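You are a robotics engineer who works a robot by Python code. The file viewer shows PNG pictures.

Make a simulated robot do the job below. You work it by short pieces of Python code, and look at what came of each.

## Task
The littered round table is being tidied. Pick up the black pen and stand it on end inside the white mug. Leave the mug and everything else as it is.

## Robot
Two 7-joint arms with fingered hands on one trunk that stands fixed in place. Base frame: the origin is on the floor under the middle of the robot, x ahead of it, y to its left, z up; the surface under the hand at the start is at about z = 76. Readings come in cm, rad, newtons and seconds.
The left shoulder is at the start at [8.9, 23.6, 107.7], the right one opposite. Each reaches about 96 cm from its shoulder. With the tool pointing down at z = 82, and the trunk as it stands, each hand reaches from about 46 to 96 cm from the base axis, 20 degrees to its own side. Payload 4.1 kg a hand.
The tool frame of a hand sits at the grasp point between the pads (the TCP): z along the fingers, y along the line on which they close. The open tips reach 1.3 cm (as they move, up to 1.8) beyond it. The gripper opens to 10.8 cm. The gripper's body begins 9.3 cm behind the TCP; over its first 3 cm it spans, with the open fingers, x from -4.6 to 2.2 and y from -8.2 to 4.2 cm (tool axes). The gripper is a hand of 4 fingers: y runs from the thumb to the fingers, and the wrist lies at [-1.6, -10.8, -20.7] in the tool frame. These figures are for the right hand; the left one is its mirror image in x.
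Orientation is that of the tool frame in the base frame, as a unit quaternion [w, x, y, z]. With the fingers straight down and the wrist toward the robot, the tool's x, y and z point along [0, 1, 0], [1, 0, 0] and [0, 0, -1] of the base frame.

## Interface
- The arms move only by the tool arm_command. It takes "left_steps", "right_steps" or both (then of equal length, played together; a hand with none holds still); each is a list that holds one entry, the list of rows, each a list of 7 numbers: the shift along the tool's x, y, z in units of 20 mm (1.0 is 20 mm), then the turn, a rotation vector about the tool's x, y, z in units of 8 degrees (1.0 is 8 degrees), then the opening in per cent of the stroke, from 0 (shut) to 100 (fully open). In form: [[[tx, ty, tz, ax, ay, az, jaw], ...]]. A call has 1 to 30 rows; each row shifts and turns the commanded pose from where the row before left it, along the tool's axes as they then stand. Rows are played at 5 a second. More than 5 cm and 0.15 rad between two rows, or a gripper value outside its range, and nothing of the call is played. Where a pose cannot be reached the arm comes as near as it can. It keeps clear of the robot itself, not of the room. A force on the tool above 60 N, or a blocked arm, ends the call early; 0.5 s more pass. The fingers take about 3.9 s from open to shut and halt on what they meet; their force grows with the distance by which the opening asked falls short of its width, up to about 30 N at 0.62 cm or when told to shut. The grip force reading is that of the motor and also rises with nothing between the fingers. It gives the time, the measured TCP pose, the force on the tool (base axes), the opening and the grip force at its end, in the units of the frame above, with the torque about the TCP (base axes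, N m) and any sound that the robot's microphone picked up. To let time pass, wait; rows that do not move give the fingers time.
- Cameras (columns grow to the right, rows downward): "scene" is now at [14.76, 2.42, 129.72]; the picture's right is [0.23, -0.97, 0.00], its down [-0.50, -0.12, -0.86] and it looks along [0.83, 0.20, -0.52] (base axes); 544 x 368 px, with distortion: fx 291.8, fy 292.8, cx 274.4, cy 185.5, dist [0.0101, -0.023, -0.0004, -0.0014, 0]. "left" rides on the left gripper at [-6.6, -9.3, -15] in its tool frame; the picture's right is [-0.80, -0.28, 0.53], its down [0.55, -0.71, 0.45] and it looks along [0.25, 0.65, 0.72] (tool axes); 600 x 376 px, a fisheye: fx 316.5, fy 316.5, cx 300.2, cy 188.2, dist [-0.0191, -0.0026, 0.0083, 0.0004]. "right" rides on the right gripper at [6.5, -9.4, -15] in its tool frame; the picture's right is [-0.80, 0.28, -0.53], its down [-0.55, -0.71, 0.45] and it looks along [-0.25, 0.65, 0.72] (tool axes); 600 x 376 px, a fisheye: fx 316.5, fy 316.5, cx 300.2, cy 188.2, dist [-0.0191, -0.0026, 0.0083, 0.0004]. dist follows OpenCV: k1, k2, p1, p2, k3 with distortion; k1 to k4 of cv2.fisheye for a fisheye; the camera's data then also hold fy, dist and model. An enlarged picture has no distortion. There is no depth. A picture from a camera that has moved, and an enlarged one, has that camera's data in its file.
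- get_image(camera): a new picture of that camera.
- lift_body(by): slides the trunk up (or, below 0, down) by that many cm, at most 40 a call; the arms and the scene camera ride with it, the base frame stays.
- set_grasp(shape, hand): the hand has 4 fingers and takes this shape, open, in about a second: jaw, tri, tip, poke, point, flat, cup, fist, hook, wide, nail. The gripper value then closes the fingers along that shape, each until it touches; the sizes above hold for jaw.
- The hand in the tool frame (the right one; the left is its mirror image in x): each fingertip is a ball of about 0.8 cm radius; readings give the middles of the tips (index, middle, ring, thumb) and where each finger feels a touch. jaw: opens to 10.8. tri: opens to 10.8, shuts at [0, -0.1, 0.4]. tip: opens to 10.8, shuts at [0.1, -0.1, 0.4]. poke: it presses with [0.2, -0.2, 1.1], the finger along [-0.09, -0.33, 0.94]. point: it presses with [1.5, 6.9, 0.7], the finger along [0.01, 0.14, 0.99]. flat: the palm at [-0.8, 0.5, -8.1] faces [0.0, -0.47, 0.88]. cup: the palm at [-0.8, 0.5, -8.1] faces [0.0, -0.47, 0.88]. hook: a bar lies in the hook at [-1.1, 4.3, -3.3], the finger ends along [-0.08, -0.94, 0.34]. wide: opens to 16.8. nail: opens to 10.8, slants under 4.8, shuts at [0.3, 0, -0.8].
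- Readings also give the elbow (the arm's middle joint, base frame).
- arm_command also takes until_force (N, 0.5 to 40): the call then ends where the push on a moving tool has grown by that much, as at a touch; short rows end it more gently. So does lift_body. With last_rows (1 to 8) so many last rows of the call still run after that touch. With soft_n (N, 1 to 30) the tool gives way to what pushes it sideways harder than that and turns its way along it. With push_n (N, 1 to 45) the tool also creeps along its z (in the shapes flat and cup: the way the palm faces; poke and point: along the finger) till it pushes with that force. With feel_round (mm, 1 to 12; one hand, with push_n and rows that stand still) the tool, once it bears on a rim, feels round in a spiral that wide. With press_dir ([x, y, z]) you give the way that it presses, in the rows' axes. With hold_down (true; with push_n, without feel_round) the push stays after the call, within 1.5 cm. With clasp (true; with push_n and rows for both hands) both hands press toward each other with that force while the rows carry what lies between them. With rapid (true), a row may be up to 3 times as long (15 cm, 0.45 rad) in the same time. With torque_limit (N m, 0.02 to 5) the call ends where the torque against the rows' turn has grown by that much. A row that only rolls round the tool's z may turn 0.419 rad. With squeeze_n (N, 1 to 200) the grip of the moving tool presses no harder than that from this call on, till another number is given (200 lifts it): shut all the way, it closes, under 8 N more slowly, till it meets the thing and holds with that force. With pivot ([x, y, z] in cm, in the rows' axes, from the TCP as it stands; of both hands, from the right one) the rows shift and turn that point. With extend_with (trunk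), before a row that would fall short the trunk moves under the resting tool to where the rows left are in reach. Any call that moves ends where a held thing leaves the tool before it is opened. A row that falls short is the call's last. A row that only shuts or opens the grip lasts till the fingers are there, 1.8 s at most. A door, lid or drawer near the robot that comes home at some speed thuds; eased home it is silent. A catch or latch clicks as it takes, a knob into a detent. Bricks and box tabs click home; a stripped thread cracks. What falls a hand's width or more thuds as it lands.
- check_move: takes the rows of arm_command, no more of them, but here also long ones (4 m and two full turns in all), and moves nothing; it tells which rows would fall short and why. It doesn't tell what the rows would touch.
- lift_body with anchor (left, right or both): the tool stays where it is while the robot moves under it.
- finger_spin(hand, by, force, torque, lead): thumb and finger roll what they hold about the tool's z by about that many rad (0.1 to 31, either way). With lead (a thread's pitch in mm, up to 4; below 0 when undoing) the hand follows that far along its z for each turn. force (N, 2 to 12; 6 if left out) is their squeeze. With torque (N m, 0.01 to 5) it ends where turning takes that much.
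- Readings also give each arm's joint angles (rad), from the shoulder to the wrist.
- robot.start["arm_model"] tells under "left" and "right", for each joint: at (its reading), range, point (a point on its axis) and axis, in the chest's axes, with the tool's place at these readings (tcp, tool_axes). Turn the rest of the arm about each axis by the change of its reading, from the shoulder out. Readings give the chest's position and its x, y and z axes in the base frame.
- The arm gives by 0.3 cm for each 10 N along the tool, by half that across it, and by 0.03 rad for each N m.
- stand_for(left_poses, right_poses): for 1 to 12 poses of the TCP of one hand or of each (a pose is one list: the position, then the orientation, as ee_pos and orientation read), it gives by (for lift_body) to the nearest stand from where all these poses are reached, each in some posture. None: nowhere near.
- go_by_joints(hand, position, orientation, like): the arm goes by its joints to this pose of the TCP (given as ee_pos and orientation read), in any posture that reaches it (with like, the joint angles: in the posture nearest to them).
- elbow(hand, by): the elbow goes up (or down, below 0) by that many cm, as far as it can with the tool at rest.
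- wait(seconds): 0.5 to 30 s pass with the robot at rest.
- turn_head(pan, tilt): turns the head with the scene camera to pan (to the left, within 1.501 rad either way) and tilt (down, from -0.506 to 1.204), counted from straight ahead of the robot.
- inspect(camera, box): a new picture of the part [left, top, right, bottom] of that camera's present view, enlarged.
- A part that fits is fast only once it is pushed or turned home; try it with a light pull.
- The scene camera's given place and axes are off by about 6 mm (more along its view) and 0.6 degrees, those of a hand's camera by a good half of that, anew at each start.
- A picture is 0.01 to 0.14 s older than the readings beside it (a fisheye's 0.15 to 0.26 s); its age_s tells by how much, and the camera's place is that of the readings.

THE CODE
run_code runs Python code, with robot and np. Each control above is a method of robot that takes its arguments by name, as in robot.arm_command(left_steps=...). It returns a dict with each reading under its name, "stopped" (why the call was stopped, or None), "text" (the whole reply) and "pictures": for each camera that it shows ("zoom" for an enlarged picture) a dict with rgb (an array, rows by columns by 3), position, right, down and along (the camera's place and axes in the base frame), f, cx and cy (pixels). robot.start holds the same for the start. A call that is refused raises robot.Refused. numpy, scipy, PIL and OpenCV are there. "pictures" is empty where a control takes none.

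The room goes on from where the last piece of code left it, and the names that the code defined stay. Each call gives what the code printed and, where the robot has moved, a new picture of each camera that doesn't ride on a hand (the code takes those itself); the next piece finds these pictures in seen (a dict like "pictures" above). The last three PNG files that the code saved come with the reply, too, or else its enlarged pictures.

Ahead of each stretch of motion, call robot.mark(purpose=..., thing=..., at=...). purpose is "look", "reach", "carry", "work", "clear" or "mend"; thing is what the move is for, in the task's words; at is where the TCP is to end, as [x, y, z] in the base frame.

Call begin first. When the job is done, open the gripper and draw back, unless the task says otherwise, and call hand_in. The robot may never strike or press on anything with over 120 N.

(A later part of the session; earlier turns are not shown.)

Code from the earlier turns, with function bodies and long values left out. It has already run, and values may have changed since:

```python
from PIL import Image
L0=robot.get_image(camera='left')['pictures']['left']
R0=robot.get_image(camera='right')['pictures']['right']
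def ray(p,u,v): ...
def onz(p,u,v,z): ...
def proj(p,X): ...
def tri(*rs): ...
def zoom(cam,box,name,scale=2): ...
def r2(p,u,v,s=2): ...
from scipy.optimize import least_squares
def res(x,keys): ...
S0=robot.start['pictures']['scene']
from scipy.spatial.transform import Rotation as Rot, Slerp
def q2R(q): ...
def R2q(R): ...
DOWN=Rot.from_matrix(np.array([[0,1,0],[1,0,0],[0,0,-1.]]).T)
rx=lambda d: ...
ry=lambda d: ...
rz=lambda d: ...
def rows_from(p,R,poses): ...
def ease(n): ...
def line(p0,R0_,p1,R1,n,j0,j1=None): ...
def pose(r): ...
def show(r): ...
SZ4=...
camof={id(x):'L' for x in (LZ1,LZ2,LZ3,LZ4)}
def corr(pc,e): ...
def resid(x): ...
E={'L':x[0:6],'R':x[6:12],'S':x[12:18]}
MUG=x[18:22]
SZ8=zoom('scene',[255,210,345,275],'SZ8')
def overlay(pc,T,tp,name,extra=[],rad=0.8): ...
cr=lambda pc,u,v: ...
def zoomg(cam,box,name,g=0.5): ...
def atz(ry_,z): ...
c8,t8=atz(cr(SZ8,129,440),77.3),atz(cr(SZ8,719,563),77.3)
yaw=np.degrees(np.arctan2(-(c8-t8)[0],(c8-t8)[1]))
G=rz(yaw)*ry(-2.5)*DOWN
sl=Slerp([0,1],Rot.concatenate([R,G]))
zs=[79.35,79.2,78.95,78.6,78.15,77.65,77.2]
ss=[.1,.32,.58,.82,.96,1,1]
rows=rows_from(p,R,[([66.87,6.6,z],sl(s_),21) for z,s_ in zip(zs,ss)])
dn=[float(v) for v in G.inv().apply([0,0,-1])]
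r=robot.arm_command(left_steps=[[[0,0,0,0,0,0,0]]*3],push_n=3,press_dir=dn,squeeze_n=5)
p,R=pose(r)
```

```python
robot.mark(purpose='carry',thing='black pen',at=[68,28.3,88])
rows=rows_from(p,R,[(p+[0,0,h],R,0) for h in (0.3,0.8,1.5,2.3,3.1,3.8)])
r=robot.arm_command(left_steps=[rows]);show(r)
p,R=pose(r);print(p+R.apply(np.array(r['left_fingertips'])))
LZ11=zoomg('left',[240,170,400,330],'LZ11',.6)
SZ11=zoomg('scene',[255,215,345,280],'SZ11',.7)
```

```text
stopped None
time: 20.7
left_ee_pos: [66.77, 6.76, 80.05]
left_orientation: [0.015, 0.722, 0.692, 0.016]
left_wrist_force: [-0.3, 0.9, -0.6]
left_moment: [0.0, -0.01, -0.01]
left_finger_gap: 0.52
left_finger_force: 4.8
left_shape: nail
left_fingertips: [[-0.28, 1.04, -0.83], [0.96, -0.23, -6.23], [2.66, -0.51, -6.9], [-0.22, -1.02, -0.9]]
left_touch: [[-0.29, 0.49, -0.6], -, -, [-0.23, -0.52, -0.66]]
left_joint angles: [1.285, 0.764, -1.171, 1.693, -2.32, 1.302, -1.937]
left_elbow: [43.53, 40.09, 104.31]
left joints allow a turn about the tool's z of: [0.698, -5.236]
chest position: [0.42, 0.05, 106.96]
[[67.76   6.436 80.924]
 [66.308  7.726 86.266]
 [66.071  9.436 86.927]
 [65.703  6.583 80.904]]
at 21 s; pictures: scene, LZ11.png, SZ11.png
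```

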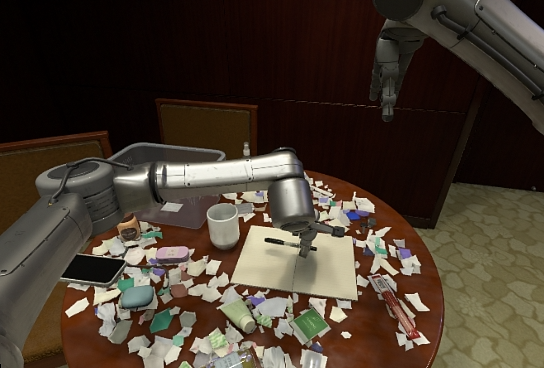

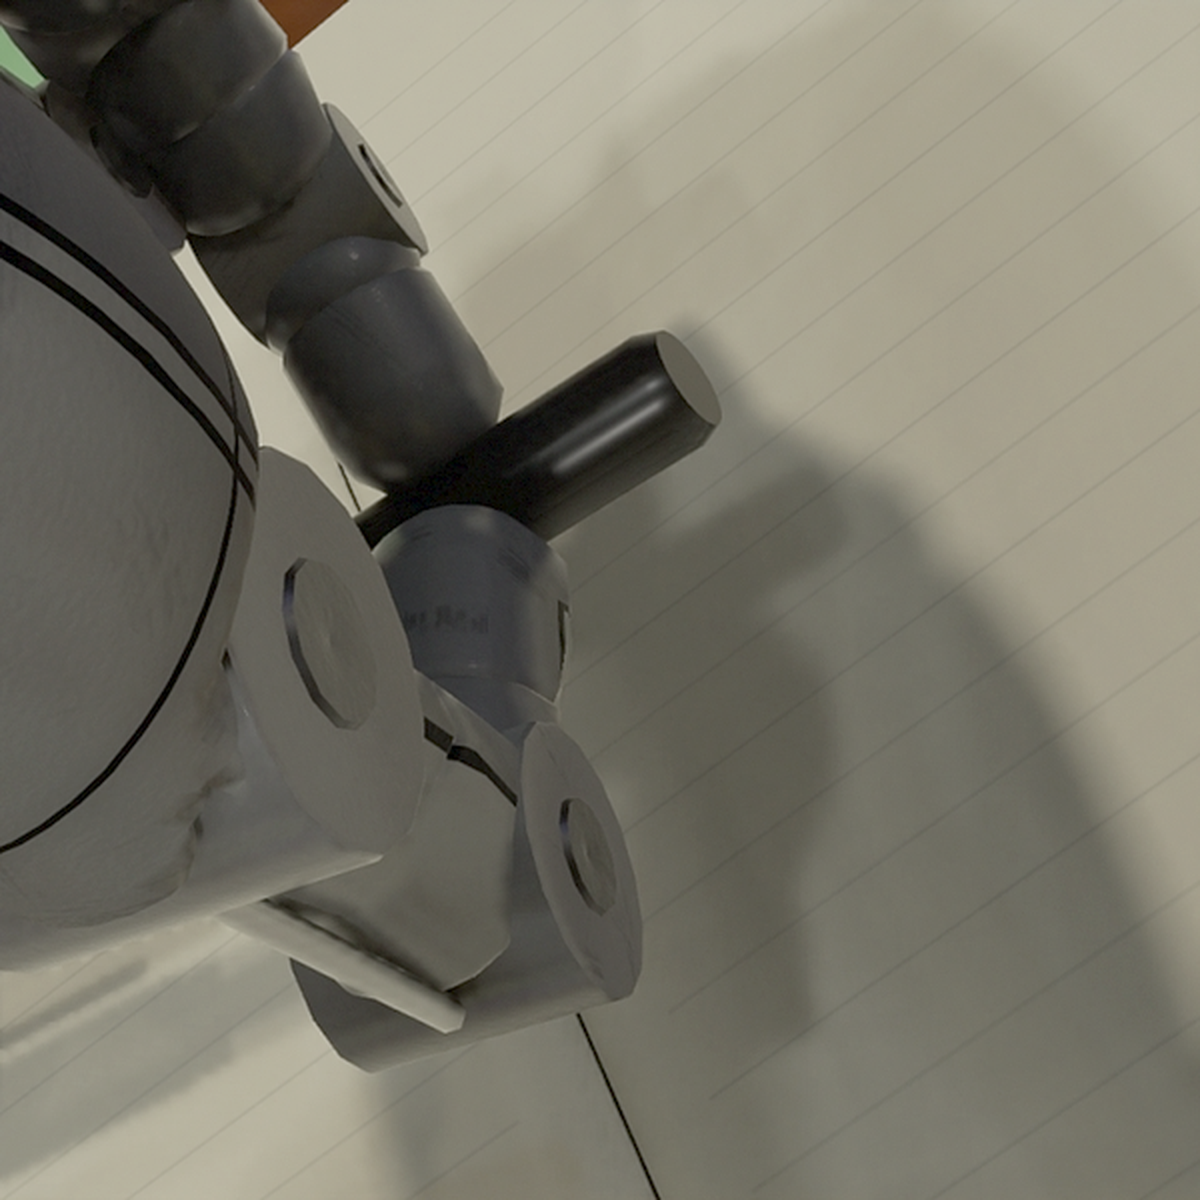

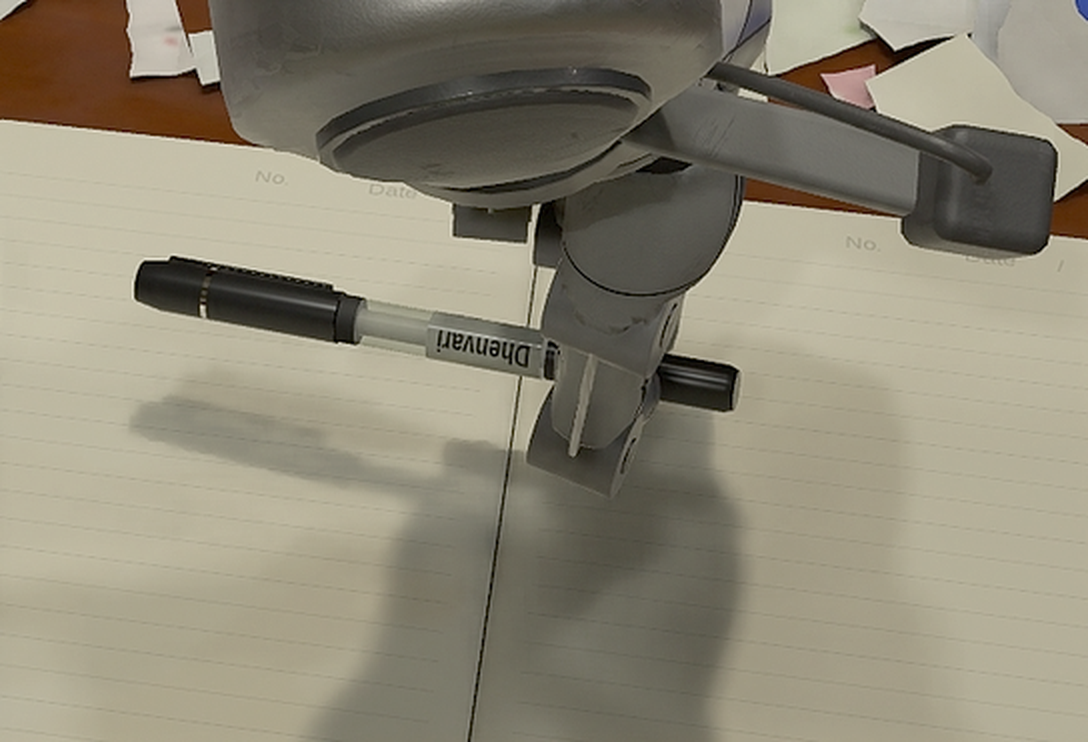

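```python
camof[id(S0)]='S';camof[id(L0)]='L';camof[id(R0)]='R'
LZ12=zoomg('left',[200,220,356,376],'LZ12',.6)
RZ12=zoomg('right',[0,20,160,260],'RZ12',.7)
tl,e=tri(cr(LZ11,689,377),cr(SZ11,736,389));print('tail',tl,e,R.inv().apply(tl-p))
Image.fromarray(S0['rgb'][130:250,80:260]).resize((1080,720),Image.LANCZOS).save('s0.png')
for z in (88,89,90,91):
    print(z,'L',[atz(cr(L0,*uv),z)[:2] for uv in ((520,447),(630,365),(642,325),(583,215))],'R',[atz(cr(R0,*uv),z)[:2] for uv in ((0,245),(158,105))])
    print('   S',[atz(ray(corr(S0,E['S']),*uv),z)[:2] for uv in ((92,175),(190,187),(200,183),(226,156))])
```

```text
tail [66.403  4.213 81.061] [np.float64(0.09420214424534182), np.float64(0.09420214424534278)] [-2.557 -0.214 -1.027]
88 L [array([70.869, 50.099]), array([71.46 , 38.024]), array([74.405, 35.6  ]), array([92.575, 35.777])] R [array([71.702, 37.479]), array([92.293, 38.851])]
   S [array([73.325, 70.68 ]), array([74.157, 40.121]), array([76.74 , 38.429]), array([94.519, 37.786])]
89 L [array([70.   , 49.512]), array([70.576, 37.753]), array([73.444, 35.393]), array([91.139, 35.565])] R [array([71.371, 36.668]), array([91.482, 38.009])]
   S [array([71.912, 69.049]), array([72.723, 39.217]), array([75.245, 37.565]), array([92.6  , 36.938])]
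90 L [array([69.132, 48.926]), array([69.692, 37.483]), array([72.483, 35.186]), array([89.703, 35.353])] R [array([71.04 , 35.857]), array([90.67 , 37.166])]
   S [array([70.498, 67.417]), array([71.29 , 38.314]), array([73.75 , 36.702]), array([90.682, 36.089])]
91 L [array([68.263, 48.34 ]), array([68.808, 37.212]), array([71.522, 34.978]), array([88.267, 35.141])] R [array([70.71 , 35.046]), array([89.859, 36.323])]
   S [array([69.084, 65.786]), array([69.857, 37.41 ]), array([72.255, 35.838]), array([88.764, 35.241])]
at 21 s; pictures: LZ12.png, RZ12.png, s0.png
```

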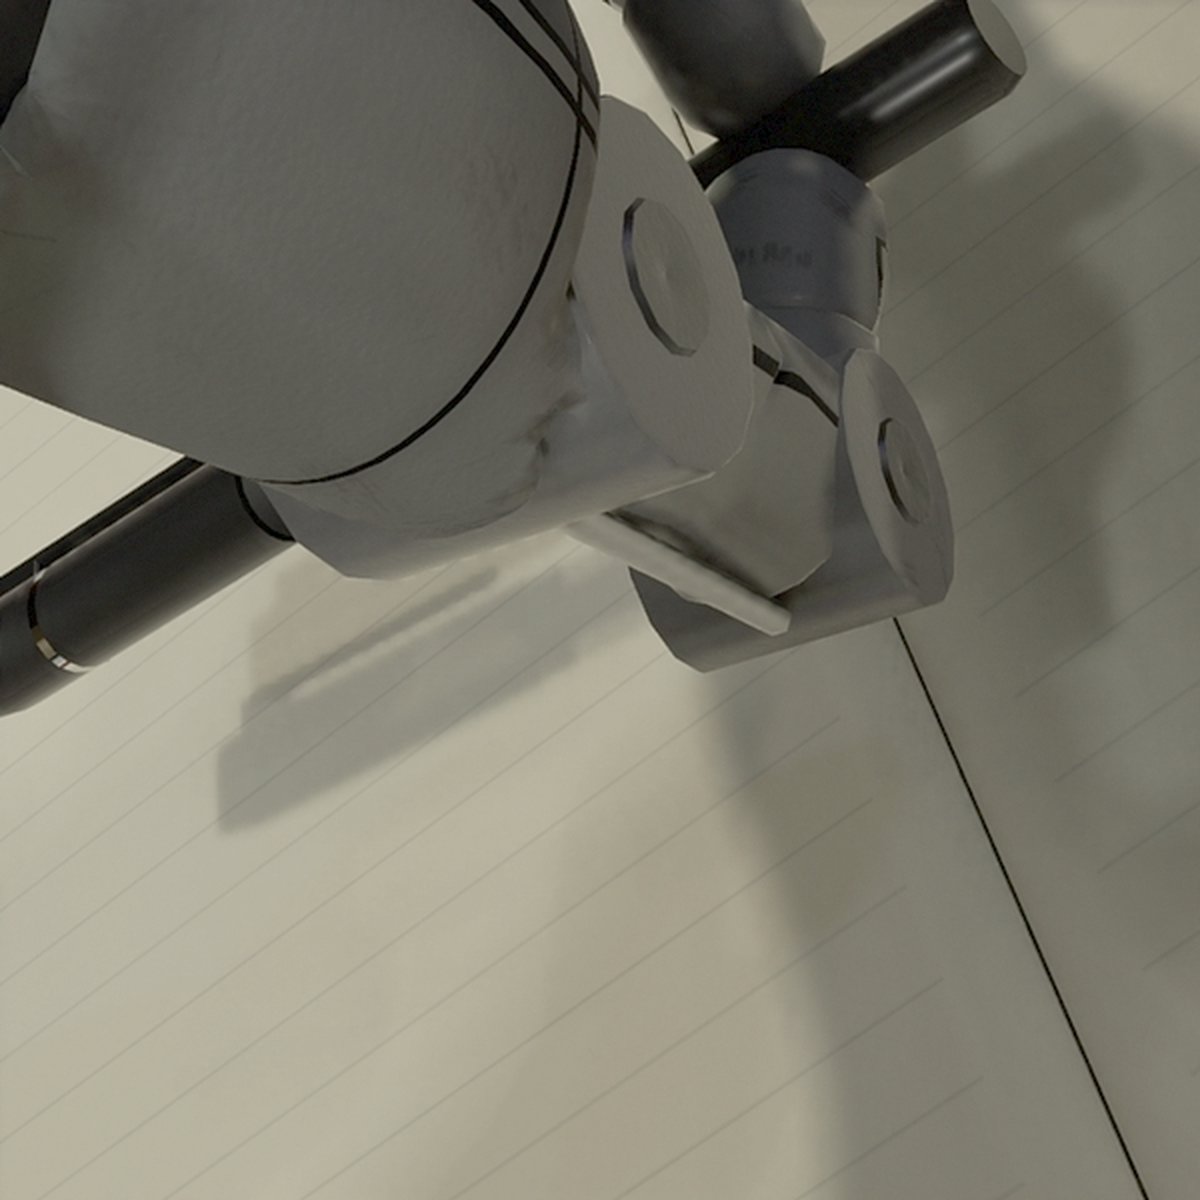

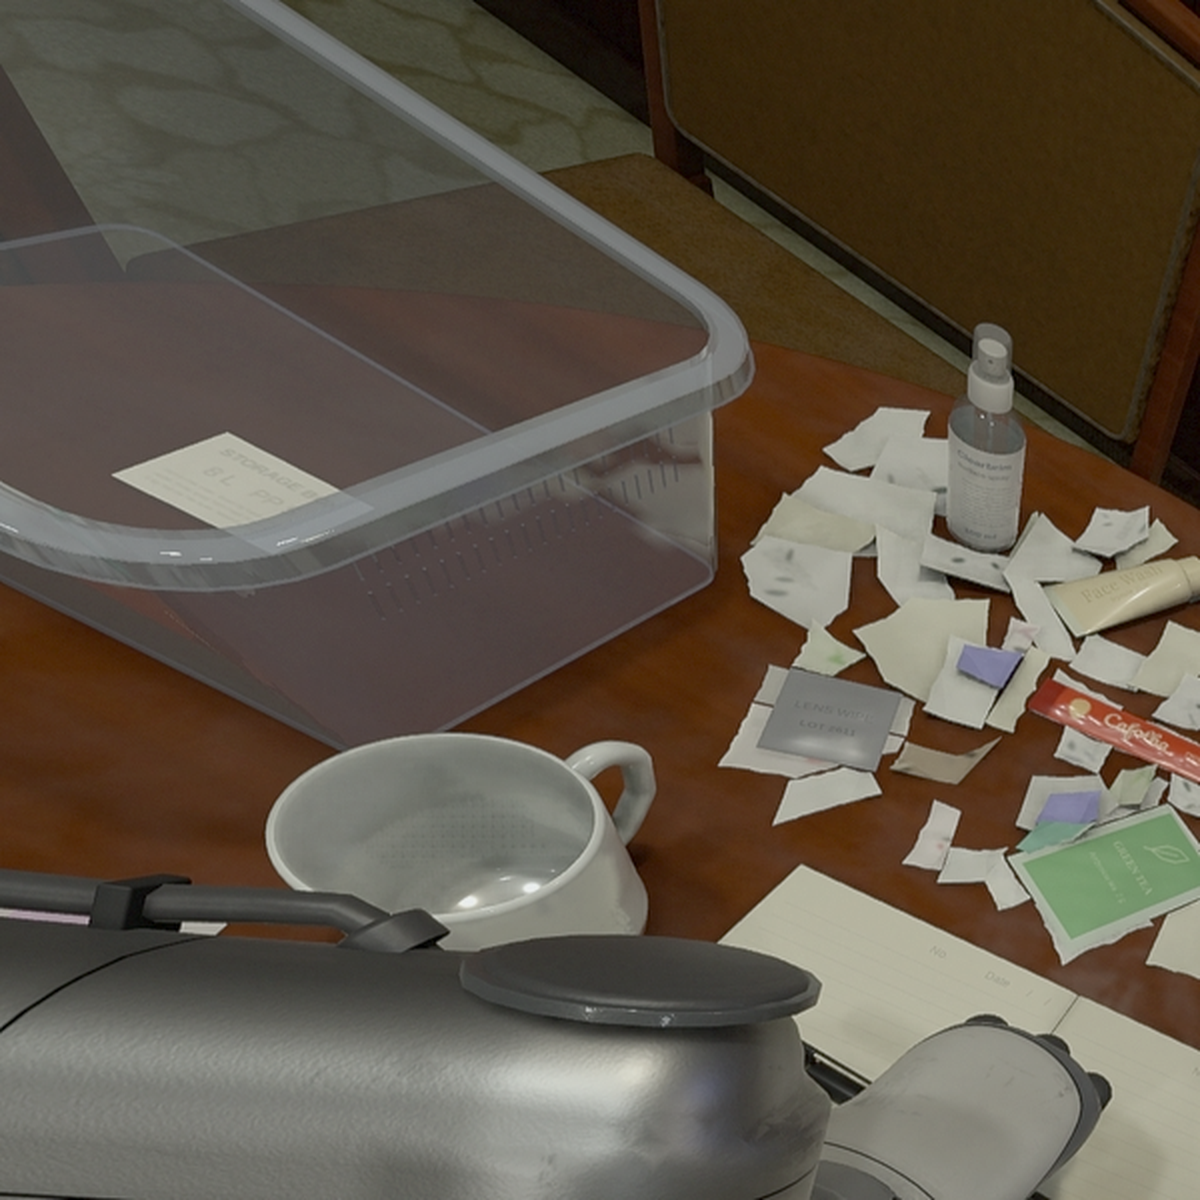

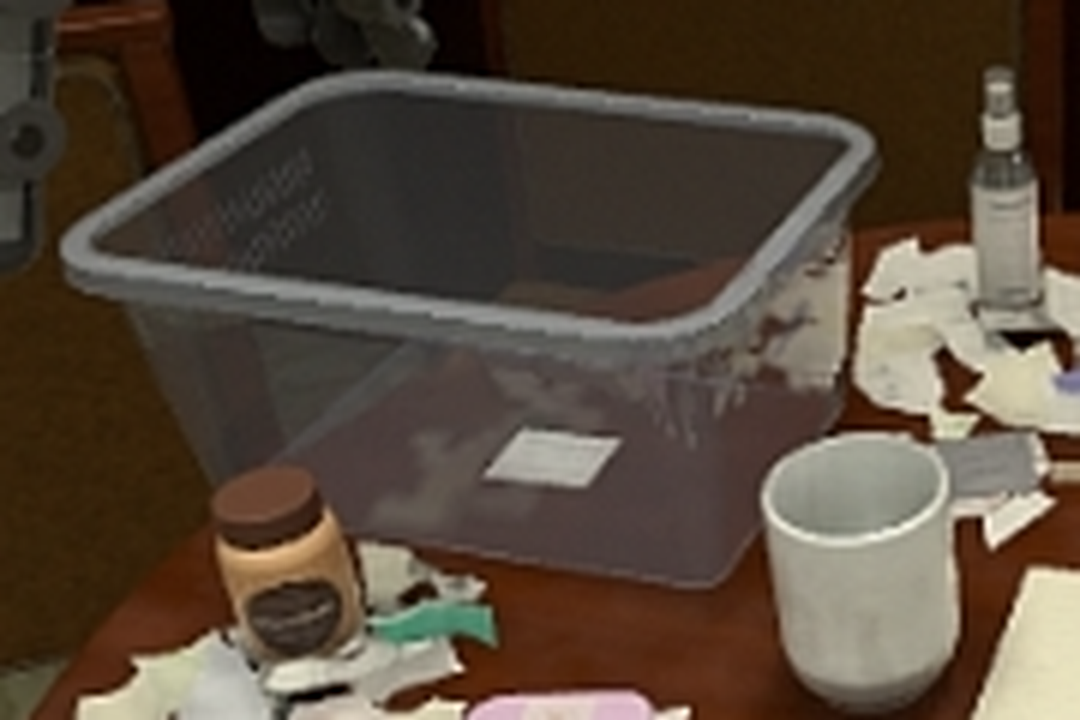

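```python
rg,e=tri(cr(LZ12,62,618),cr(SZ11,208,290));print('ring',rg,e,R.inv().apply(rg-p))
ax=R.inv().apply(rg-tl);print(np.linalg.norm(ax));ax/=np.linalg.norm(ax);print(ax)
pin=np.array([-0.26,0,-0.6]);capT=pin+ax*11.0
def Upose(yaw,lean):
    # pen axis down, top leaning away from the hand by 'lean'
    h=rz(yaw).apply([0,-1,0]);a=np.radians(lean)
    d=-h*np.sin(a)+np.array([0,0,-1])*np.cos(a)
    return Rot.align_vectors([d,h],[ax,[0,0,1]],weights=[1e6,1])[0]
def carry(U,end,n=22):
    sl=Slerp([0,1],Rot.concatenate([R,U]));out=[]
    B=np.array([p,p+[0,0.5,13],[end[0],12,end[2]+2.5],end])
    for s_ in ease(n):
        X=(1-s_)**3*B[0]+3*s_*(1-s_)**2*B[1]+3*s_**2*(1-s_)*B[2]+s_**3*B[3]
        out.append((X,sl(min(1,1-(1-min(s_,1))**1.3)),0))
    return out
for yaw in (55,60,65,70):
    U=Upose(yaw,10)
    end=np.array([67.3,28.3,88.5])-U.apply(capT)
    path=carry(U,end)
    fin=np.array([66.8,28.5,76.8])-U.apply(capT)
    print(yaw,U.apply([0,0,1]),end,fin,'wrist',fin+U.apply([1.6,-10.8,-20.7]),robot.check_move(left_steps=[rows_from(p,R,path+[(fin,U,0),(fin+[-3,0,9],U,0)])])['text'])
print(np.array([np.r_[X,X+Q.apply(capT),X+Q.apply([1.6,-14,-25]),X+Q.apply([-6.6,-9.3,-15])] for X,Q,_ in path]).round(1))
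```

```text
ring [67.276 15.716 80.574] [np.float64(0.09352544371781991), np.float64(0.09352544371781976)] [ 8.971  0.148 -0.497]
11.545938685189373
[0.998 0.031 0.046]
55 [ 0.799 -0.56  -0.219] [69.293 26.894 98.948] [68.793 27.094 87.248] wrist [45.801 29.955 90.544] every row is in reach
left fingertips at the last pose, as now bent (base frame): [[66.0, 28.3, 96.7], [60.7, 30.4, 96.7], [59.7, 30.8, 95.2], [64.7, 26.7, 96.7]]
60 [ 0.845 -0.488 -0.219] [69.408 27.074 98.948] [68.908 27.274 87.248] wrist [45.754 28.119 90.544] left hand would fall short: row 19, 20, 21, 22, 23, 24 (row 19: joint 5 at its end (1 is at the shoulder); short by 1.3 cm and 0.035 rad; another posture of the arm reaches the last pose; with extend_with the robot looks for a place from which the rows are in reach)
left fingertips at the last pose, as now bent (base frame): [[66.0, 28.4, 96.7], [60.5, 30.0, 96.7], [59.5, 30.4, 95.2], [64.9, 26.7, 96.7]]
65 [ 0.884 -0.412 -0.219] [69.507 27.262 98.948] [69.007 27.462 87.248] wrist [45.867 26.286 90.544] left hand would fall short: row 23, 24 (row 23: joint 3, 5 at its end (1 is at the shoulder); short by 7.9 cm and 0.017 rad; another posture of the arm reaches the last pose; with extend_with the robot looks for a place from which the rows are in reach)
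left fingertips at the last pose, as now bent (base frame): [[66.0, 28.6, 96.7], [60.4, 29.8, 96.6], [59.3, 30.0, 95.1], [65.0, 26.8, 96.7]]
70 [ 0.917 -0.334 -0.219] [69.589 27.458 98.948] [69.089 27.658 87.248] wrist [46.14  24.47  90.544] every row is in reach
left fingertips at the last pose, as now bent (base frame): [[66.0, 28.8, 96.7], [60.3, 29.4, 96.6], [59.2, 29.6, 95.1], [65.2, 26.9, 96.7]]
[[ 66.8   6.8  80.3  67.5  17.5  80.3  51.6   9.1 104.5  56.5   0.6  94.8]
 [ 66.8   6.8  81.   67.2  17.5  80.7  51.2   9.4 104.9  56.4   0.8  95.5]
 [ 66.8   6.9  82.   66.9  17.6  81.3  50.4   9.9 105.4  56.3   1.1  96.5]
 [ 66.8   7.   83.3  66.4  17.6  82.   49.5  10.5 106.   56.1   1.5  97.8]
 [ 66.9   7.2  84.9  65.9  17.7  82.9  48.5  11.2 106.6  55.9   2.1  99.3]
 [ 67.    7.5  86.7  65.5  17.7  83.7  47.3  11.8 107.1  55.6   2.8 100.9]
 [ 67.2   7.9  88.5  65.1  17.7  84.6  46.1  12.5 107.5  55.4   3.6 102.5]
 [ 67.4   8.5  90.4  64.8  17.8  85.5  45.   13.  107.8  55.2   4.5 104.1]
 [ 67.6   9.3  92.1  64.6  17.8  86.3  44.   13.5 107.9  55.    5.5 105.6]
 [ 67.9  10.3  93.8  64.6  18.   87.1  43.1  14.  107.8  54.8   6.7 106.9]
 [ 68.2  11.5  95.3  64.7  18.3  87.8  42.4  14.4 107.7  54.6   8.  107.9]
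 [ 68.5  12.9  96.6  65.   18.8  88.3  41.9  14.9 107.4  54.5   9.5 108.8]
 [ 68.7  14.5  97.6  65.3  19.4  88.7  41.6  15.4 107.   54.4  11.1 109.4]
 [ 69.   16.2  98.4  65.7  20.3  89.   41.4  16.1 106.5  54.4  12.8 109.8]
 [ 69.2  18.1  99.   66.   21.3  89.2  41.4  16.9 106.   54.3  14.5 110. ]
 [ 69.3  20.   99.3  66.4  22.5  89.3  41.4  17.8 105.4  54.3  16.3 110. ]
 [ 69.5  21.9  99.4  66.7  23.8  89.2  41.5  18.8 104.9  54.3  18.1 109.9]
 [ 69.5  23.7  99.4  67.   25.1  89.   41.5  19.9 104.3  54.2  19.8 109.6]
 [ 69.6  25.2  99.2  67.1  26.3  88.9  41.6  20.9 103.9  54.2  21.2 109.4]
 [ 69.6  26.4  99.1  67.2  27.4  88.7  41.6  21.8 103.6  54.2  22.4 109.2]
 [ 69.6  27.2  99.   67.3  28.   88.5  41.6  22.4 103.3  54.1  23.1 109. ]
 [ 69.6  27.5  98.9  67.3  28.3  88.5  41.6  22.7 103.3  54.1  23.4 108.9]]
at 21 s; pictures: scene
```

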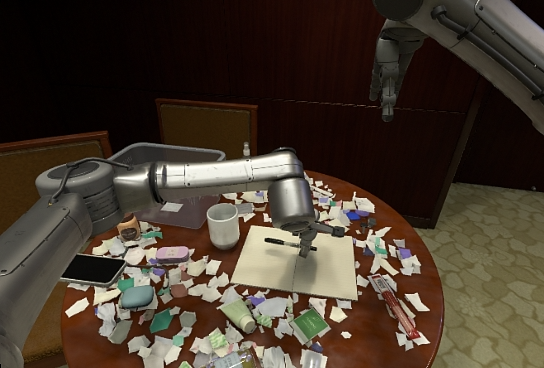

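```python
AM=robot.start['arm_model']['left'];q_at=np.array(AM['at']);PT=np.array(AM['point']);AX=np.array(AM['axis']);RG=np.array(AM['range'])
CP=np.array(r['chest position']);CA=np.array(r['chest axes']).T
def fk(q):
    Rm=np.eye(3);t=np.zeros(3);pts=[]
    for i in range(7):
        pts.append(Rm@PT[i]+t)
        Ri=Rot.from_rotvec(AX[i]/np.linalg.norm(AX[i])*(q[i]-q_at[i])).as_matrix()
        t=t+Rm@(PT[i]-Ri@PT[i]);Rm=Rm@Ri
    return CP+CA@(Rm@np.array(AM['tcp'])+t),Rot.from_matrix(CA@Rm@np.array(AM['tool_axes']).T),CP+np.array(pts)@CA.T
qn=np.array(r['left_joint angles']);X,Q,pts=fk(qn);print(X,p,(Q.inv()*R).magnitude(),pts[3])
def ik(X,Q,q0,ez=None):
    def f(q):
        x,qq,pt=fk(q);o=[*(x-X),*(30*(Q.inv()*qq).as_rotvec()),*(0.3*(q-q0))]
        if ez is not None:o.append(0.5*(pt[3][2]-ez))
        return o
    s=least_squares(f,np.clip(q0,RG[:,0]+1e-3,RG[:,1]-1e-3),bounds=(RG[:,0],RG[:,1]));return s.x,np.linalg.norm(s.fun[:6])
for yaw in (40,48,55,70):
    U=Upose(yaw,12);end=np.array([67.3,28.3,88.5])-U.apply(capT);fin=np.array([66.8,28.5,76.8])-U.apply(capT)
    q_=qn.copy();print('yaw',yaw)
    for i,(X,Q,_) in enumerate(carry(U,end)+line(end,U,fin,U,4,0)):
        q_,e=ik(X,Q,q_)
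        if i in (11,21,25):print(i,q_,round(e,2),'elbow',fk(q_)[2][3],'j6',fk(q_)[2][5])
    for ez in (85,90,95,100,105):
        q2,e=ik(fin,U,q_,ez);print('  ez',ez,q2,round(e,2),fk(q2)[2][3],fk(q2)[2][4])
```

```text
[66.46   6.614 80.398] [66.77  6.76 80.05] 0.004006273087571777 [ 43.538  39.856 104.338]
yaw 40
11 [ 1.008  1.077 -0.72   1.991 -2.427  1.046 -1.232] 0.0 elbow [ 34.428  51.697 102.748] j6 [ 49.676  22.312 107.154]
21 [ 0.61   1.258 -0.414  2.001 -2.56   0.706 -0.841] 0.0 elbow [23.829 58.027 99.971] j6 [ 47.698  34.751 102.847]
25 [ 0.409  1.107 -0.417  1.956 -2.823  0.584 -0.809] 0.0 elbow [21.387 56.45  92.183] j6 [47.198 34.951 91.148]
  ez 85 [ 0.286  0.902 -0.174  1.909 -2.615  0.61  -1.241] 0.01 [19.577 52.873 85.017] [30.16  50.348 86.784]
  ez 90 [ 0.364  1.05  -0.338  1.941 -2.756  0.585 -0.94 ] 0.0 [20.766 55.612 90.006] [31.108 51.905 90.903]
  ez 95 [ 0.466  1.166 -0.504  1.966 -2.862  0.582 -0.697] 0.33 [22.104 57.179 94.624] [32.153 52.649 94.648]
  ez 100 [ 0.572  1.249 -0.638  1.969 -2.862  0.573 -0.587] 1.4 [23.197 57.933 98.418] [33.092 53.111 97.835]
  ez 105 [ 0.704  1.319 -0.796  1.976 -2.862  0.571 -0.482] 2.46 [ 24.317  58.227 102.178] [ 34.038  53.165 100.995]
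yaw 48
11 [ 1.024  1.045 -0.728  2.037 -2.536  1.174 -1.125] 0.0 elbow [ 35.337  50.792 102.465] j6 [ 48.807  20.485 106.828]
21 [ 0.651  1.224 -0.438  2.081 -2.722  0.926 -0.68 ] 0.0 elbow [25.221 57.273 99.545] j6 [ 46.991  31.96  102.848]
25 [ 0.293  0.852 -0.173  2.003 -2.862  0.791 -1.04 ] 0.0 elbow [20.079 51.6   83.693] j6 [46.492 32.164 91.15 ]
  ez 85 [ 0.308  0.888 -0.202  2.003 -2.862  0.787 -0.998] 0.23 [20.341 52.389 84.807] [30.505 48.832 87.164]
  ez 90 [ 0.376  1.014 -0.319  2.004 -2.862  0.776 -0.846] 1.1 [21.445 54.835 89.125] [31.466 50.533 90.734]
  ez 95 [ 0.468  1.125 -0.453  2.009 -2.862  0.773 -0.702] 1.95 [22.674 56.478 93.484] [32.506 51.565 94.326]
  ez 100 [ 0.587  1.22  -0.61   2.017 -2.862  0.777 -0.566] 2.79 [23.998 57.416 97.843] [33.601 52.004 97.897]
  ez 105 [ 0.741  1.297 -0.799  2.028 -2.862  0.786 -0.435] 3.62 [ 25.398  57.712 102.16 ] [ 34.736  51.903 101.407]
yaw 55
11 [ 1.042  1.013 -0.744  2.068 -2.619  1.289 -1.049] 0.0 elbow [ 36.269  49.816 102.263] j6 [ 48.184  18.806 106.531]
21 [ 0.703  1.19  -0.483  2.128 -2.823  1.118 -0.584] 0.0 elbow [26.863 56.363 99.361] j6 [ 46.697  29.457 102.848]
25 [ 0.23   0.204  0.282  2.023 -2.861  0.94  -1.777] 0.0 elbow [19.103 31.977 71.358] j6 [46.196 29.659 91.146]
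  ez 85 [ 0.315  0.839 -0.147  2.022 -2.862  0.914 -1.029] 2.4 [20.862 51.238 83.688] [30.883 47.874 86.812]
  ez 90 [ 0.393  0.983 -0.286  2.029 -2.862  0.924 -0.846] 3.01 [22.21  54.139 88.537] [32.035 49.702 90.836]
  ez 95 [ 0.5    1.105 -0.445  2.039 -2.862  0.939 -0.677] 3.56 [23.718 55.957 93.392] [33.279 50.652 94.789]
  ez 100 [ 0.641  1.205 -0.634  2.05  -2.862  0.958 -0.517] 4.09 [25.357 56.863 98.216] [34.596 50.866 98.642]
  ez 105 [ 0.824  1.279 -0.862  2.063 -2.862  0.981 -0.362] 4.59 [ 27.117  56.942 102.98 ] [ 35.98   50.416 102.372]
yaw 70
11 [ 1.092  0.933 -0.796  2.105 -2.768  1.54  -0.928] 0.0 elbow [ 38.526  47.19  101.978] j6 [ 47.305  15.014 105.851]
21 [ 1.374  1.261 -1.318  2.156 -2.862  1.465 -0.009] 0.0 elbow [ 33.265  52.786 113.613] j6 [ 47.1    24.084 102.849]
25 [ 1.905  0.751 -2.44   2.035 -2.862  1.448  0.937] 0.0 elbow [ 43.255  34.389 123.049] j6 [46.6   24.28  91.148]
  ez 85 [ 0.418  0.899 -0.194  2.061 -2.862  1.204 -0.868] 7.39 [23.672 52.193 86.728] [33.104 47.911 90.497]
  ez 90 [ 0.564  1.036 -0.416  2.073 -2.862  1.275 -0.639] 6.96 [26.203 54.245 92.539] [35.184 48.415 95.159]
  ez 95 [ 0.744  1.129 -0.668  2.08  -2.862  1.335 -0.432] 6.42 [28.781 54.811 97.937] [37.226 47.843 99.211]
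  ez 100 [ 0.964  1.179 -0.963  2.083 -2.862  1.389 -0.227] 5.78 [ 31.509  54.158 103.164] [ 39.322  46.386 102.883]
  ez 105 [ 1.225  1.175 -1.313  2.078 -2.862  1.441 -0.   ] 4.97 [ 34.607  52.077 108.512] [ 41.622  43.857 106.34 ]
at 21 s; pictures: none, as the robot has not moved
```

```python
chains=[([(-0.22,-1.02,-0.9),(0.35,-3.8,-2.0),(0,-4.3,-5.6),(0,-4,-10)],[.8,1.1,1.4,2]),
([(-0.28,1.04,-0.83),(-0.5,2.4,-2.2),(-0.8,3.7,-4.6),(-1,3.3,-9)],[.8,.9,1,1.1]),
([(0.96,-0.23,-6.2),(1,0.9,-4.3),(1,3.6,-3.9),(1,3.3,-9)],[.8,.95,1,1.1]),
([(2.66,-0.5,-6.9),(2.7,0.6,-5),(2.9,3.2,-4.5),(3.3,3.2,-9)],[.8,.95,1,1.4])]
def balls(chains):
    C=[];Rr=[]
    for pts_,rs in chains:
        pts_=np.array(pts_,float)
        for i in range(len(pts_)-1):
            for t in np.linspace(0,1,7):C.append(pts_[i]*(1-t)+pts_[i+1]*t);Rr.append(rs[i]*(1-t)+rs[i+1]*t)
    return np.array(C),np.array(Rr)
BC,BR=balls(chains)
def clear(X,U):
    W=X+U.apply(BC);rr=np.hypot(*(W[:,:2]-MUG[:2]).T)
    dm=np.hypot(rr-3.68,np.maximum(W[:,2]-86.25,0))-0.22-BR
    db=np.hypot(np.maximum(71.8-W[:,0],0),np.maximum(38.3-W[:,1],0))-3.5-BR
    return dm.min(),db.min()
def Up(yaw,lean,roll):
    h=rz(yaw).apply([0,-1,0]);U=Upose(yaw,lean)
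    A=Rot.from_rotvec(h*np.radians(roll))
    return A*U
print(Up(42,0,8).apply([0,1,0]))
for lean in (0,6,12,18,24):
  for roll in (-6,0,6):
    U=Up(42,lean,roll);best=None
    for dx in np.arange(-2,2.1,.4):
      for dy in np.arange(-2,2.1,.4):
        if np.hypot(dx,dy)>1.85:continue
        for z in np.arange(80,75.9,-.1):
            X=np.r_[MUG[:2]+[dx,dy],z]-U.apply(capT);dm,db=clear(X,U)
            if dm<.4:break
        if db>1.0 and (best is None or z<best[0]):best=(z,dx,dy,db,*X)
    q_,e=ik(np.array(best[4:]),U,np.array([.41,1.1,-.42,1.96,-2.7,.6,-.8]),92)
    print(lean,roll,np.round(best,2),q_[4].round(2),round(e,2))
```

```text
[0.738 0.666 0.108]
0 -6 [76.9  -1.6   0.4   1.08 67.56 29.03 87.56] -2.86 1.04
0 0 [77.   -1.6   0.8   2.03 66.73 28.68 87.71] -2.86 1.87
0 6 [76.9  -1.6   0.8   3.18 65.9  27.93 87.55] -2.86 2.69
6 -6 [78.7  -1.6   0.4   1.05 68.3  28.19 89.24] -2.77 0.0
6 0 [77.3  -1.2   1.2   1.43 67.88 28.25 87.89] -2.86 0.79
6 6 [77.4  -0.8   1.6   2.13 67.46 27.91 87.93] -2.86 1.74
12 -6 [79.2  -1.6   0.4   1.07 69.02 27.36 89.5 ] -2.61 0.0
12 0 [78.7  -1.2   1.2   1.52 68.61 27.43 89.06] -2.77 0.0
12 6 [78.7  -0.8   1.6   2.21 68.21 27.11 89.  ] -2.86 0.59
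18 -6 [79.1  -0.8  -1.6   1.96 70.51 24.54 89.05] -2.57 0.0
18 0 [78.5  -0.   -1.6   2.63 70.53 23.84 88.51] -2.74 0.0
18 6 [78.1   0.4  -1.6   3.41 70.15 23.14 88.05] -2.86 0.47
24 -6 [78.6  -0.8  -1.6   2.18 71.16 23.75 88.1 ] -2.52 0.0
24 0 [77.9  -0.4  -1.6   3.   70.81 23.08 87.45] -2.68 0.0
24 6 [77.4   0.4  -1.6   3.6  70.87 22.41 86.89] -2.84 0.0
at 21 s; pictures: none, as the robot has not moved
```

```python
U=Up(41,3,0)
end=np.r_[MUG[:2]+[-1.2,0.8],88.5]-U.apply(capT);fin=end+[0,0,-11.7]
path=carry(U,end,24)
ck=robot.check_move(left_steps=[rows_from(p,R,path+line(end,U,fin,U,5,0))]);print(ck['text'],end)
q_=np.array([.41,1.1,-.42,1.96,-2.7,.6,-.8])
for i in range(3): q_,e=ik(fin,U,q_)
print(q_,e,fk(q_)[2])
print('table edge',[atz(ray(corr(S0,E['S']),*uv),76.2)[:2] for uv in ((62,320),(68,365),(435,360),(445,300),(330,175))])
if 'every row is in reach' in ck['text']:
    robot.mark(purpose='carry',thing='black pen',at=[float(v) for v in fin])
    r=robot.arm_command(left_steps=[rows_from(p,R,path)]);show(r)
    p,R=pose(r)
    LZ13=zoomg('left',[140,196,360,376],'LZ13',.7)
    RZ13=zoomg('right',[0,90,130,250],'RZ13',.7)
    SZ13=zoomg('scene',[150,135,300,255],'SZ13',.7)
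```

```text
every row is in reach
left fingertips at the last pose, as now bent (base frame): [[67.9, 29.4, 87.8], [63.3, 32.7, 87.1], [62.6, 33.2, 85.5], [66.4, 28.2, 87.8]] [67.492 28.25  99.167]
[ 0.232  0.984 -0.222  1.943 -2.862  0.444 -0.854] 3.3474443506189845e-08 [[  7.     16.45  107.001]
 [  7.503  23.799 107.058]
 [  9.545  33.302 100.936]
 [ 17.408  54.877  86.762]
 [ 28.027  52.044  87.604]
 [ 45.703  36.76   88.227]
 [ 51.061  35.638  87.691]]
table edge [array([38.705, 51.852]), array([31.706, 43.649]), array([ 48.044, -19.537]), array([ 62.19 , -24.364]), array([111.404,   4.056])]
stopped None
time: 26.7
left_ee_pos: [67.81, 28.19, 99.24]
left_orientation: [0.607, 0.297, 0.677, -0.291]
left_wrist_force: [0.3, 0.7, -0.3]
left_moment: [0.03, -0.01, 0.01]
left_finger_gap: 0.41
left_finger_force: 5.3
left_shape: nail
left_fingertips: [[-0.27, 0.93, -0.68], [0.96, -0.23, -6.23], [2.66, -0.51, -6.9], [-0.22, -1.02, -0.9]]
left_touch: [[-0.33, 0.48, -0.54], -, -, [-0.09, -0.41, -0.54]]
left_joint angles: [0.41, 1.197, -0.222, 2.051, -2.679, 0.614, -0.756]
left_elbow: [20.26, 58.47, 95.91]
left joints allow a turn about the tool's z of: [2.793, -6.283]
chest position: [0.46, 0.13, 106.93]
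at 27 s; pictures: scene, LZ13.png, RZ13.png, SZ13.png
```

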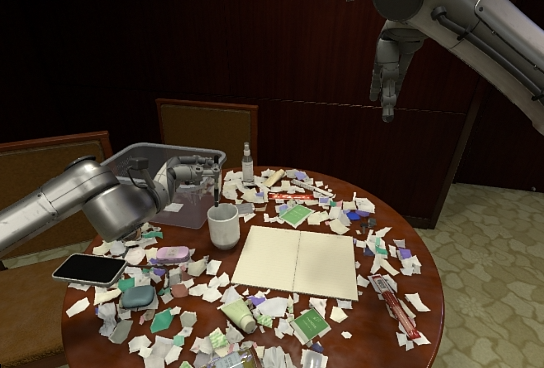

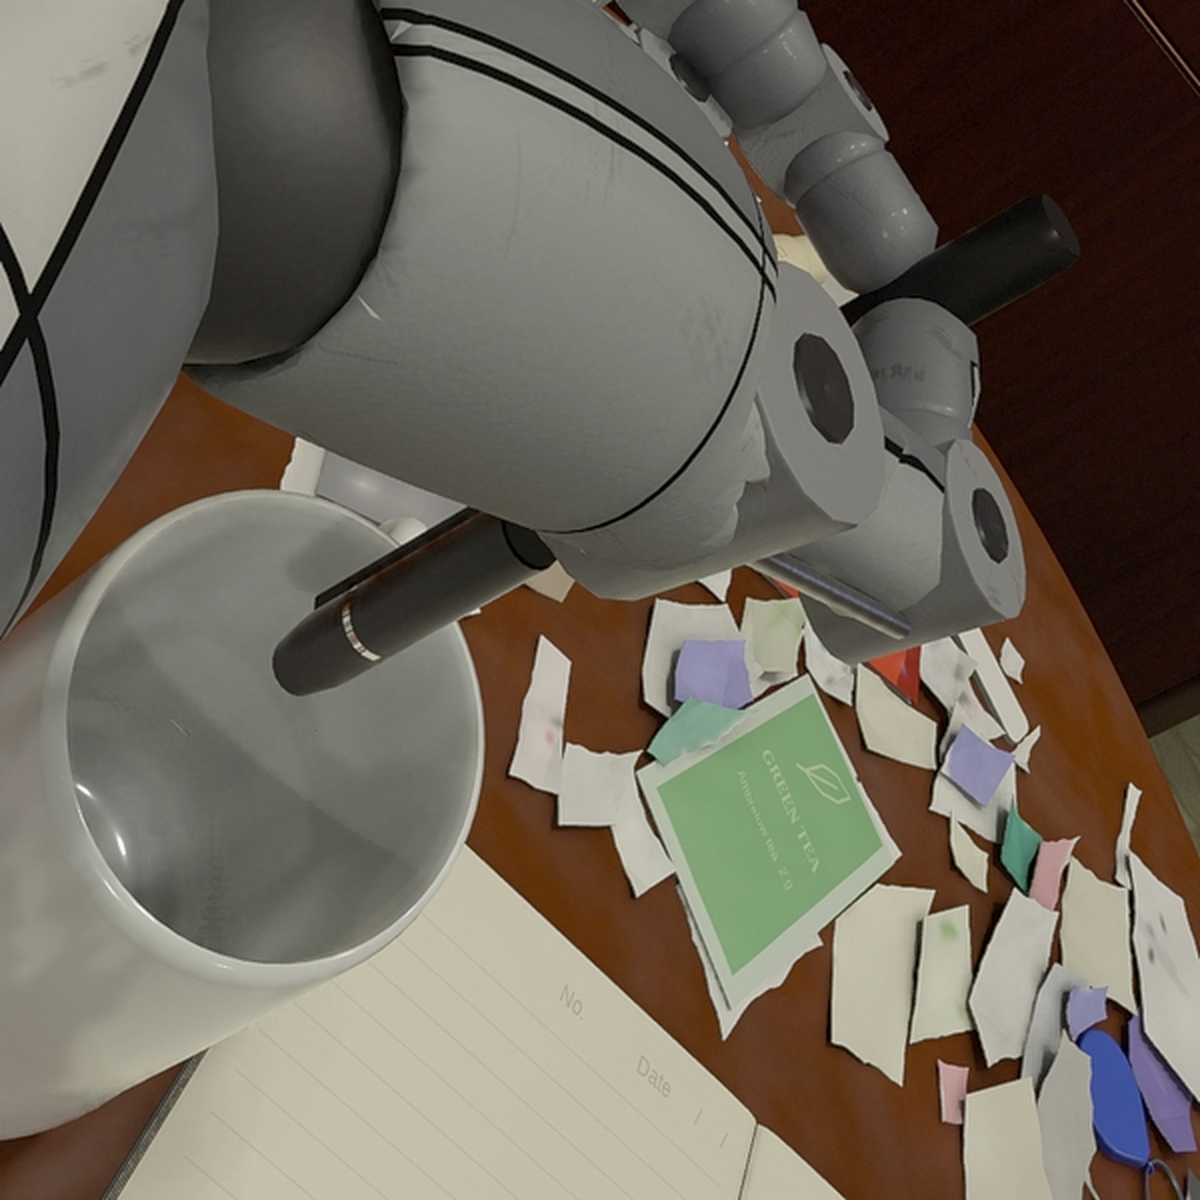

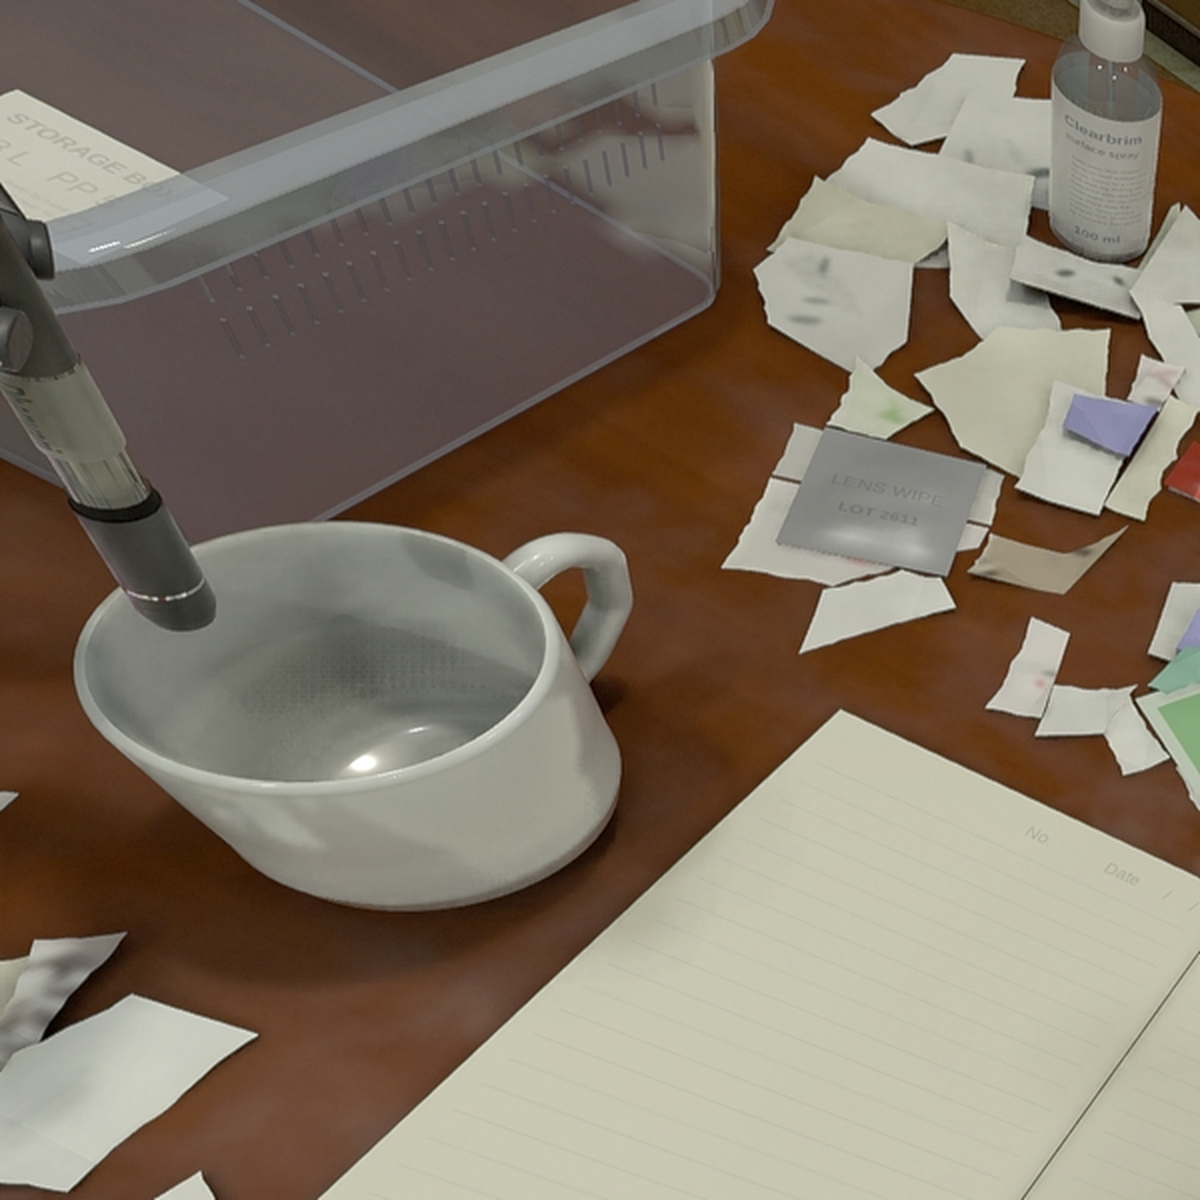

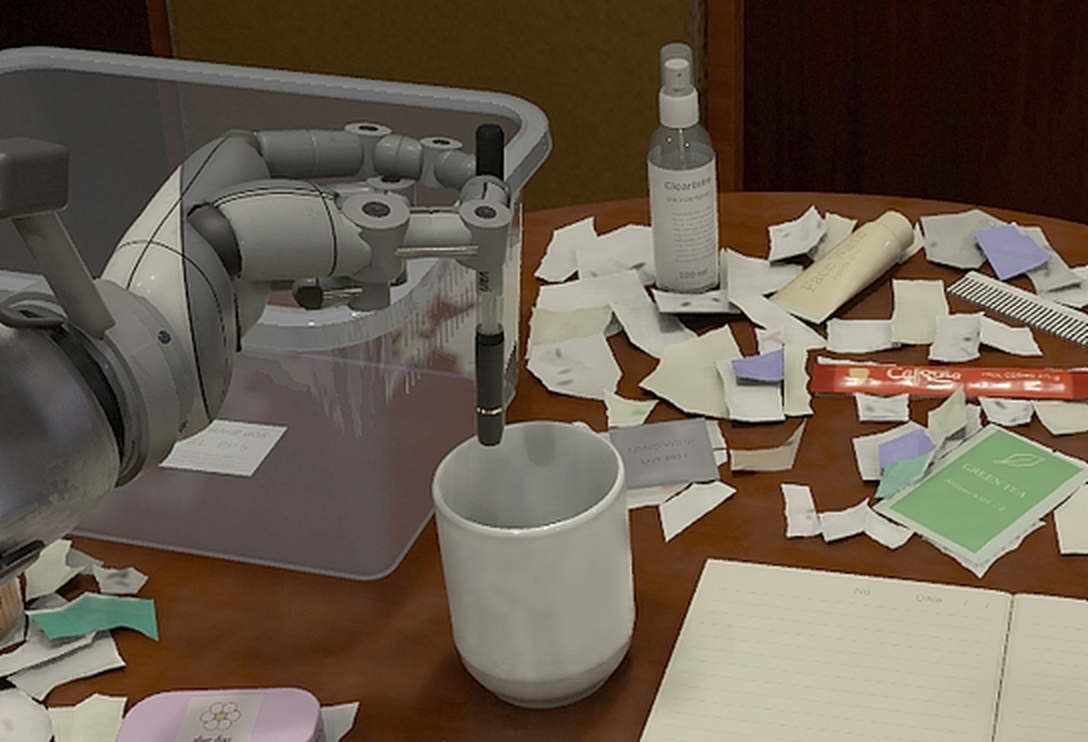

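```python
rg,e=tri(cr(LZ13,364,630),cr(SZ13,489,409),cr(RZ13,165,584));print('ring',rg,e,R.inv().apply(rg-p))
tl,e=tri(cr(LZ13,1061,225),cr(SZ13,489,130));print('tail',tl,e,R.inv().apply(tl-p))
a2=(rg-tl)/np.linalg.norm(rg-tl);cap=tl+13.3*a2;print('axis',a2,'cap',cap,R.inv().apply(cap-p))
for nm,l_,s_ in (('IP',(990,525),(484,211)),('MCP',(824,388),(377,209)),('iDIP',(858,92),(441,142))):
    X,e=tri(cr(LZ13,*l_),cr(SZ13,*s_));print(nm,X,R.inv().apply(X-p),np.round(e,2))
for nm,s_,xx in (('iPIP',(369,128),-1.7),('mDIP',(392,180),0.15)):
    o,d=cr(SZ13,*s_);o=R.inv().apply(o-p);d=R.inv().apply(d);print(nm,o+d*(xx-o[0])/d[0])
rim3={'L':(LZ13,[(270,495),(180,513),(105,575),(62,680),(65,800),(120,905),(215,966),(320,968),(420,905),(472,810),(476,700),(380,530)]),
'S':(SZ13,[(437,487),(470,441),(545,424),(600,436),(624,470),(595,512),(515,533),(455,518)]),
'R':(RZ13,[(82,665),(250,532),(350,525),(460,548),(530,600),(552,660),(515,725),(420,772),(300,789),(190,775),(110,725)])}
def rs3(m):
    out=[]
    for pc,pts_ in rim3.values():
        for u,v in pts_:
            X=atz(cr(pc,u,v),m[2]);out.append(np.hypot(*(X[:2]-m[:2]))-m[3])
    return out
s=least_squares(rs3,MUG);print(s.x,np.std(s.fun),MUG)
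zoomg('scene',[0,130,230,300],'arm',.7);
```

```text
ring [66.618 29.228 90.203] [np.float64(0.28163001441023283), np.float64(0.31554803116395225), np.float64(0.08625580587195773)] [ 9.146  0.081 -0.713]
tail [ 67.799  28.313 101.783] [np.float64(0.18549675779119099), np.float64(0.18549675779118688)] [-2.524 -0.013 -0.338]
axis [-0.101  0.078 -0.992] cap [66.454 29.355 88.593] [10.769  0.094 -0.765]
IP [ 64.166  27.137 100.451] [-0.942 -3.483 -1.684] [0.28 0.28]
MCP [ 62.025  29.965 101.283] [-1.446 -3.279 -5.287] [0.28 0.28]
iDIP [ 69.243  31.008 100.264] [-1.005  2.892 -1.292] [0.21 0.21]
iPIP [-1.7    3.875 -3.702]
mDIP [ 0.15   3.135 -3.131]
[67.84  28.467 86.362  3.718] 0.1922156365396203 [67.945 28.321 86.523  3.677]
at 27 s; pictures: arm.png
```

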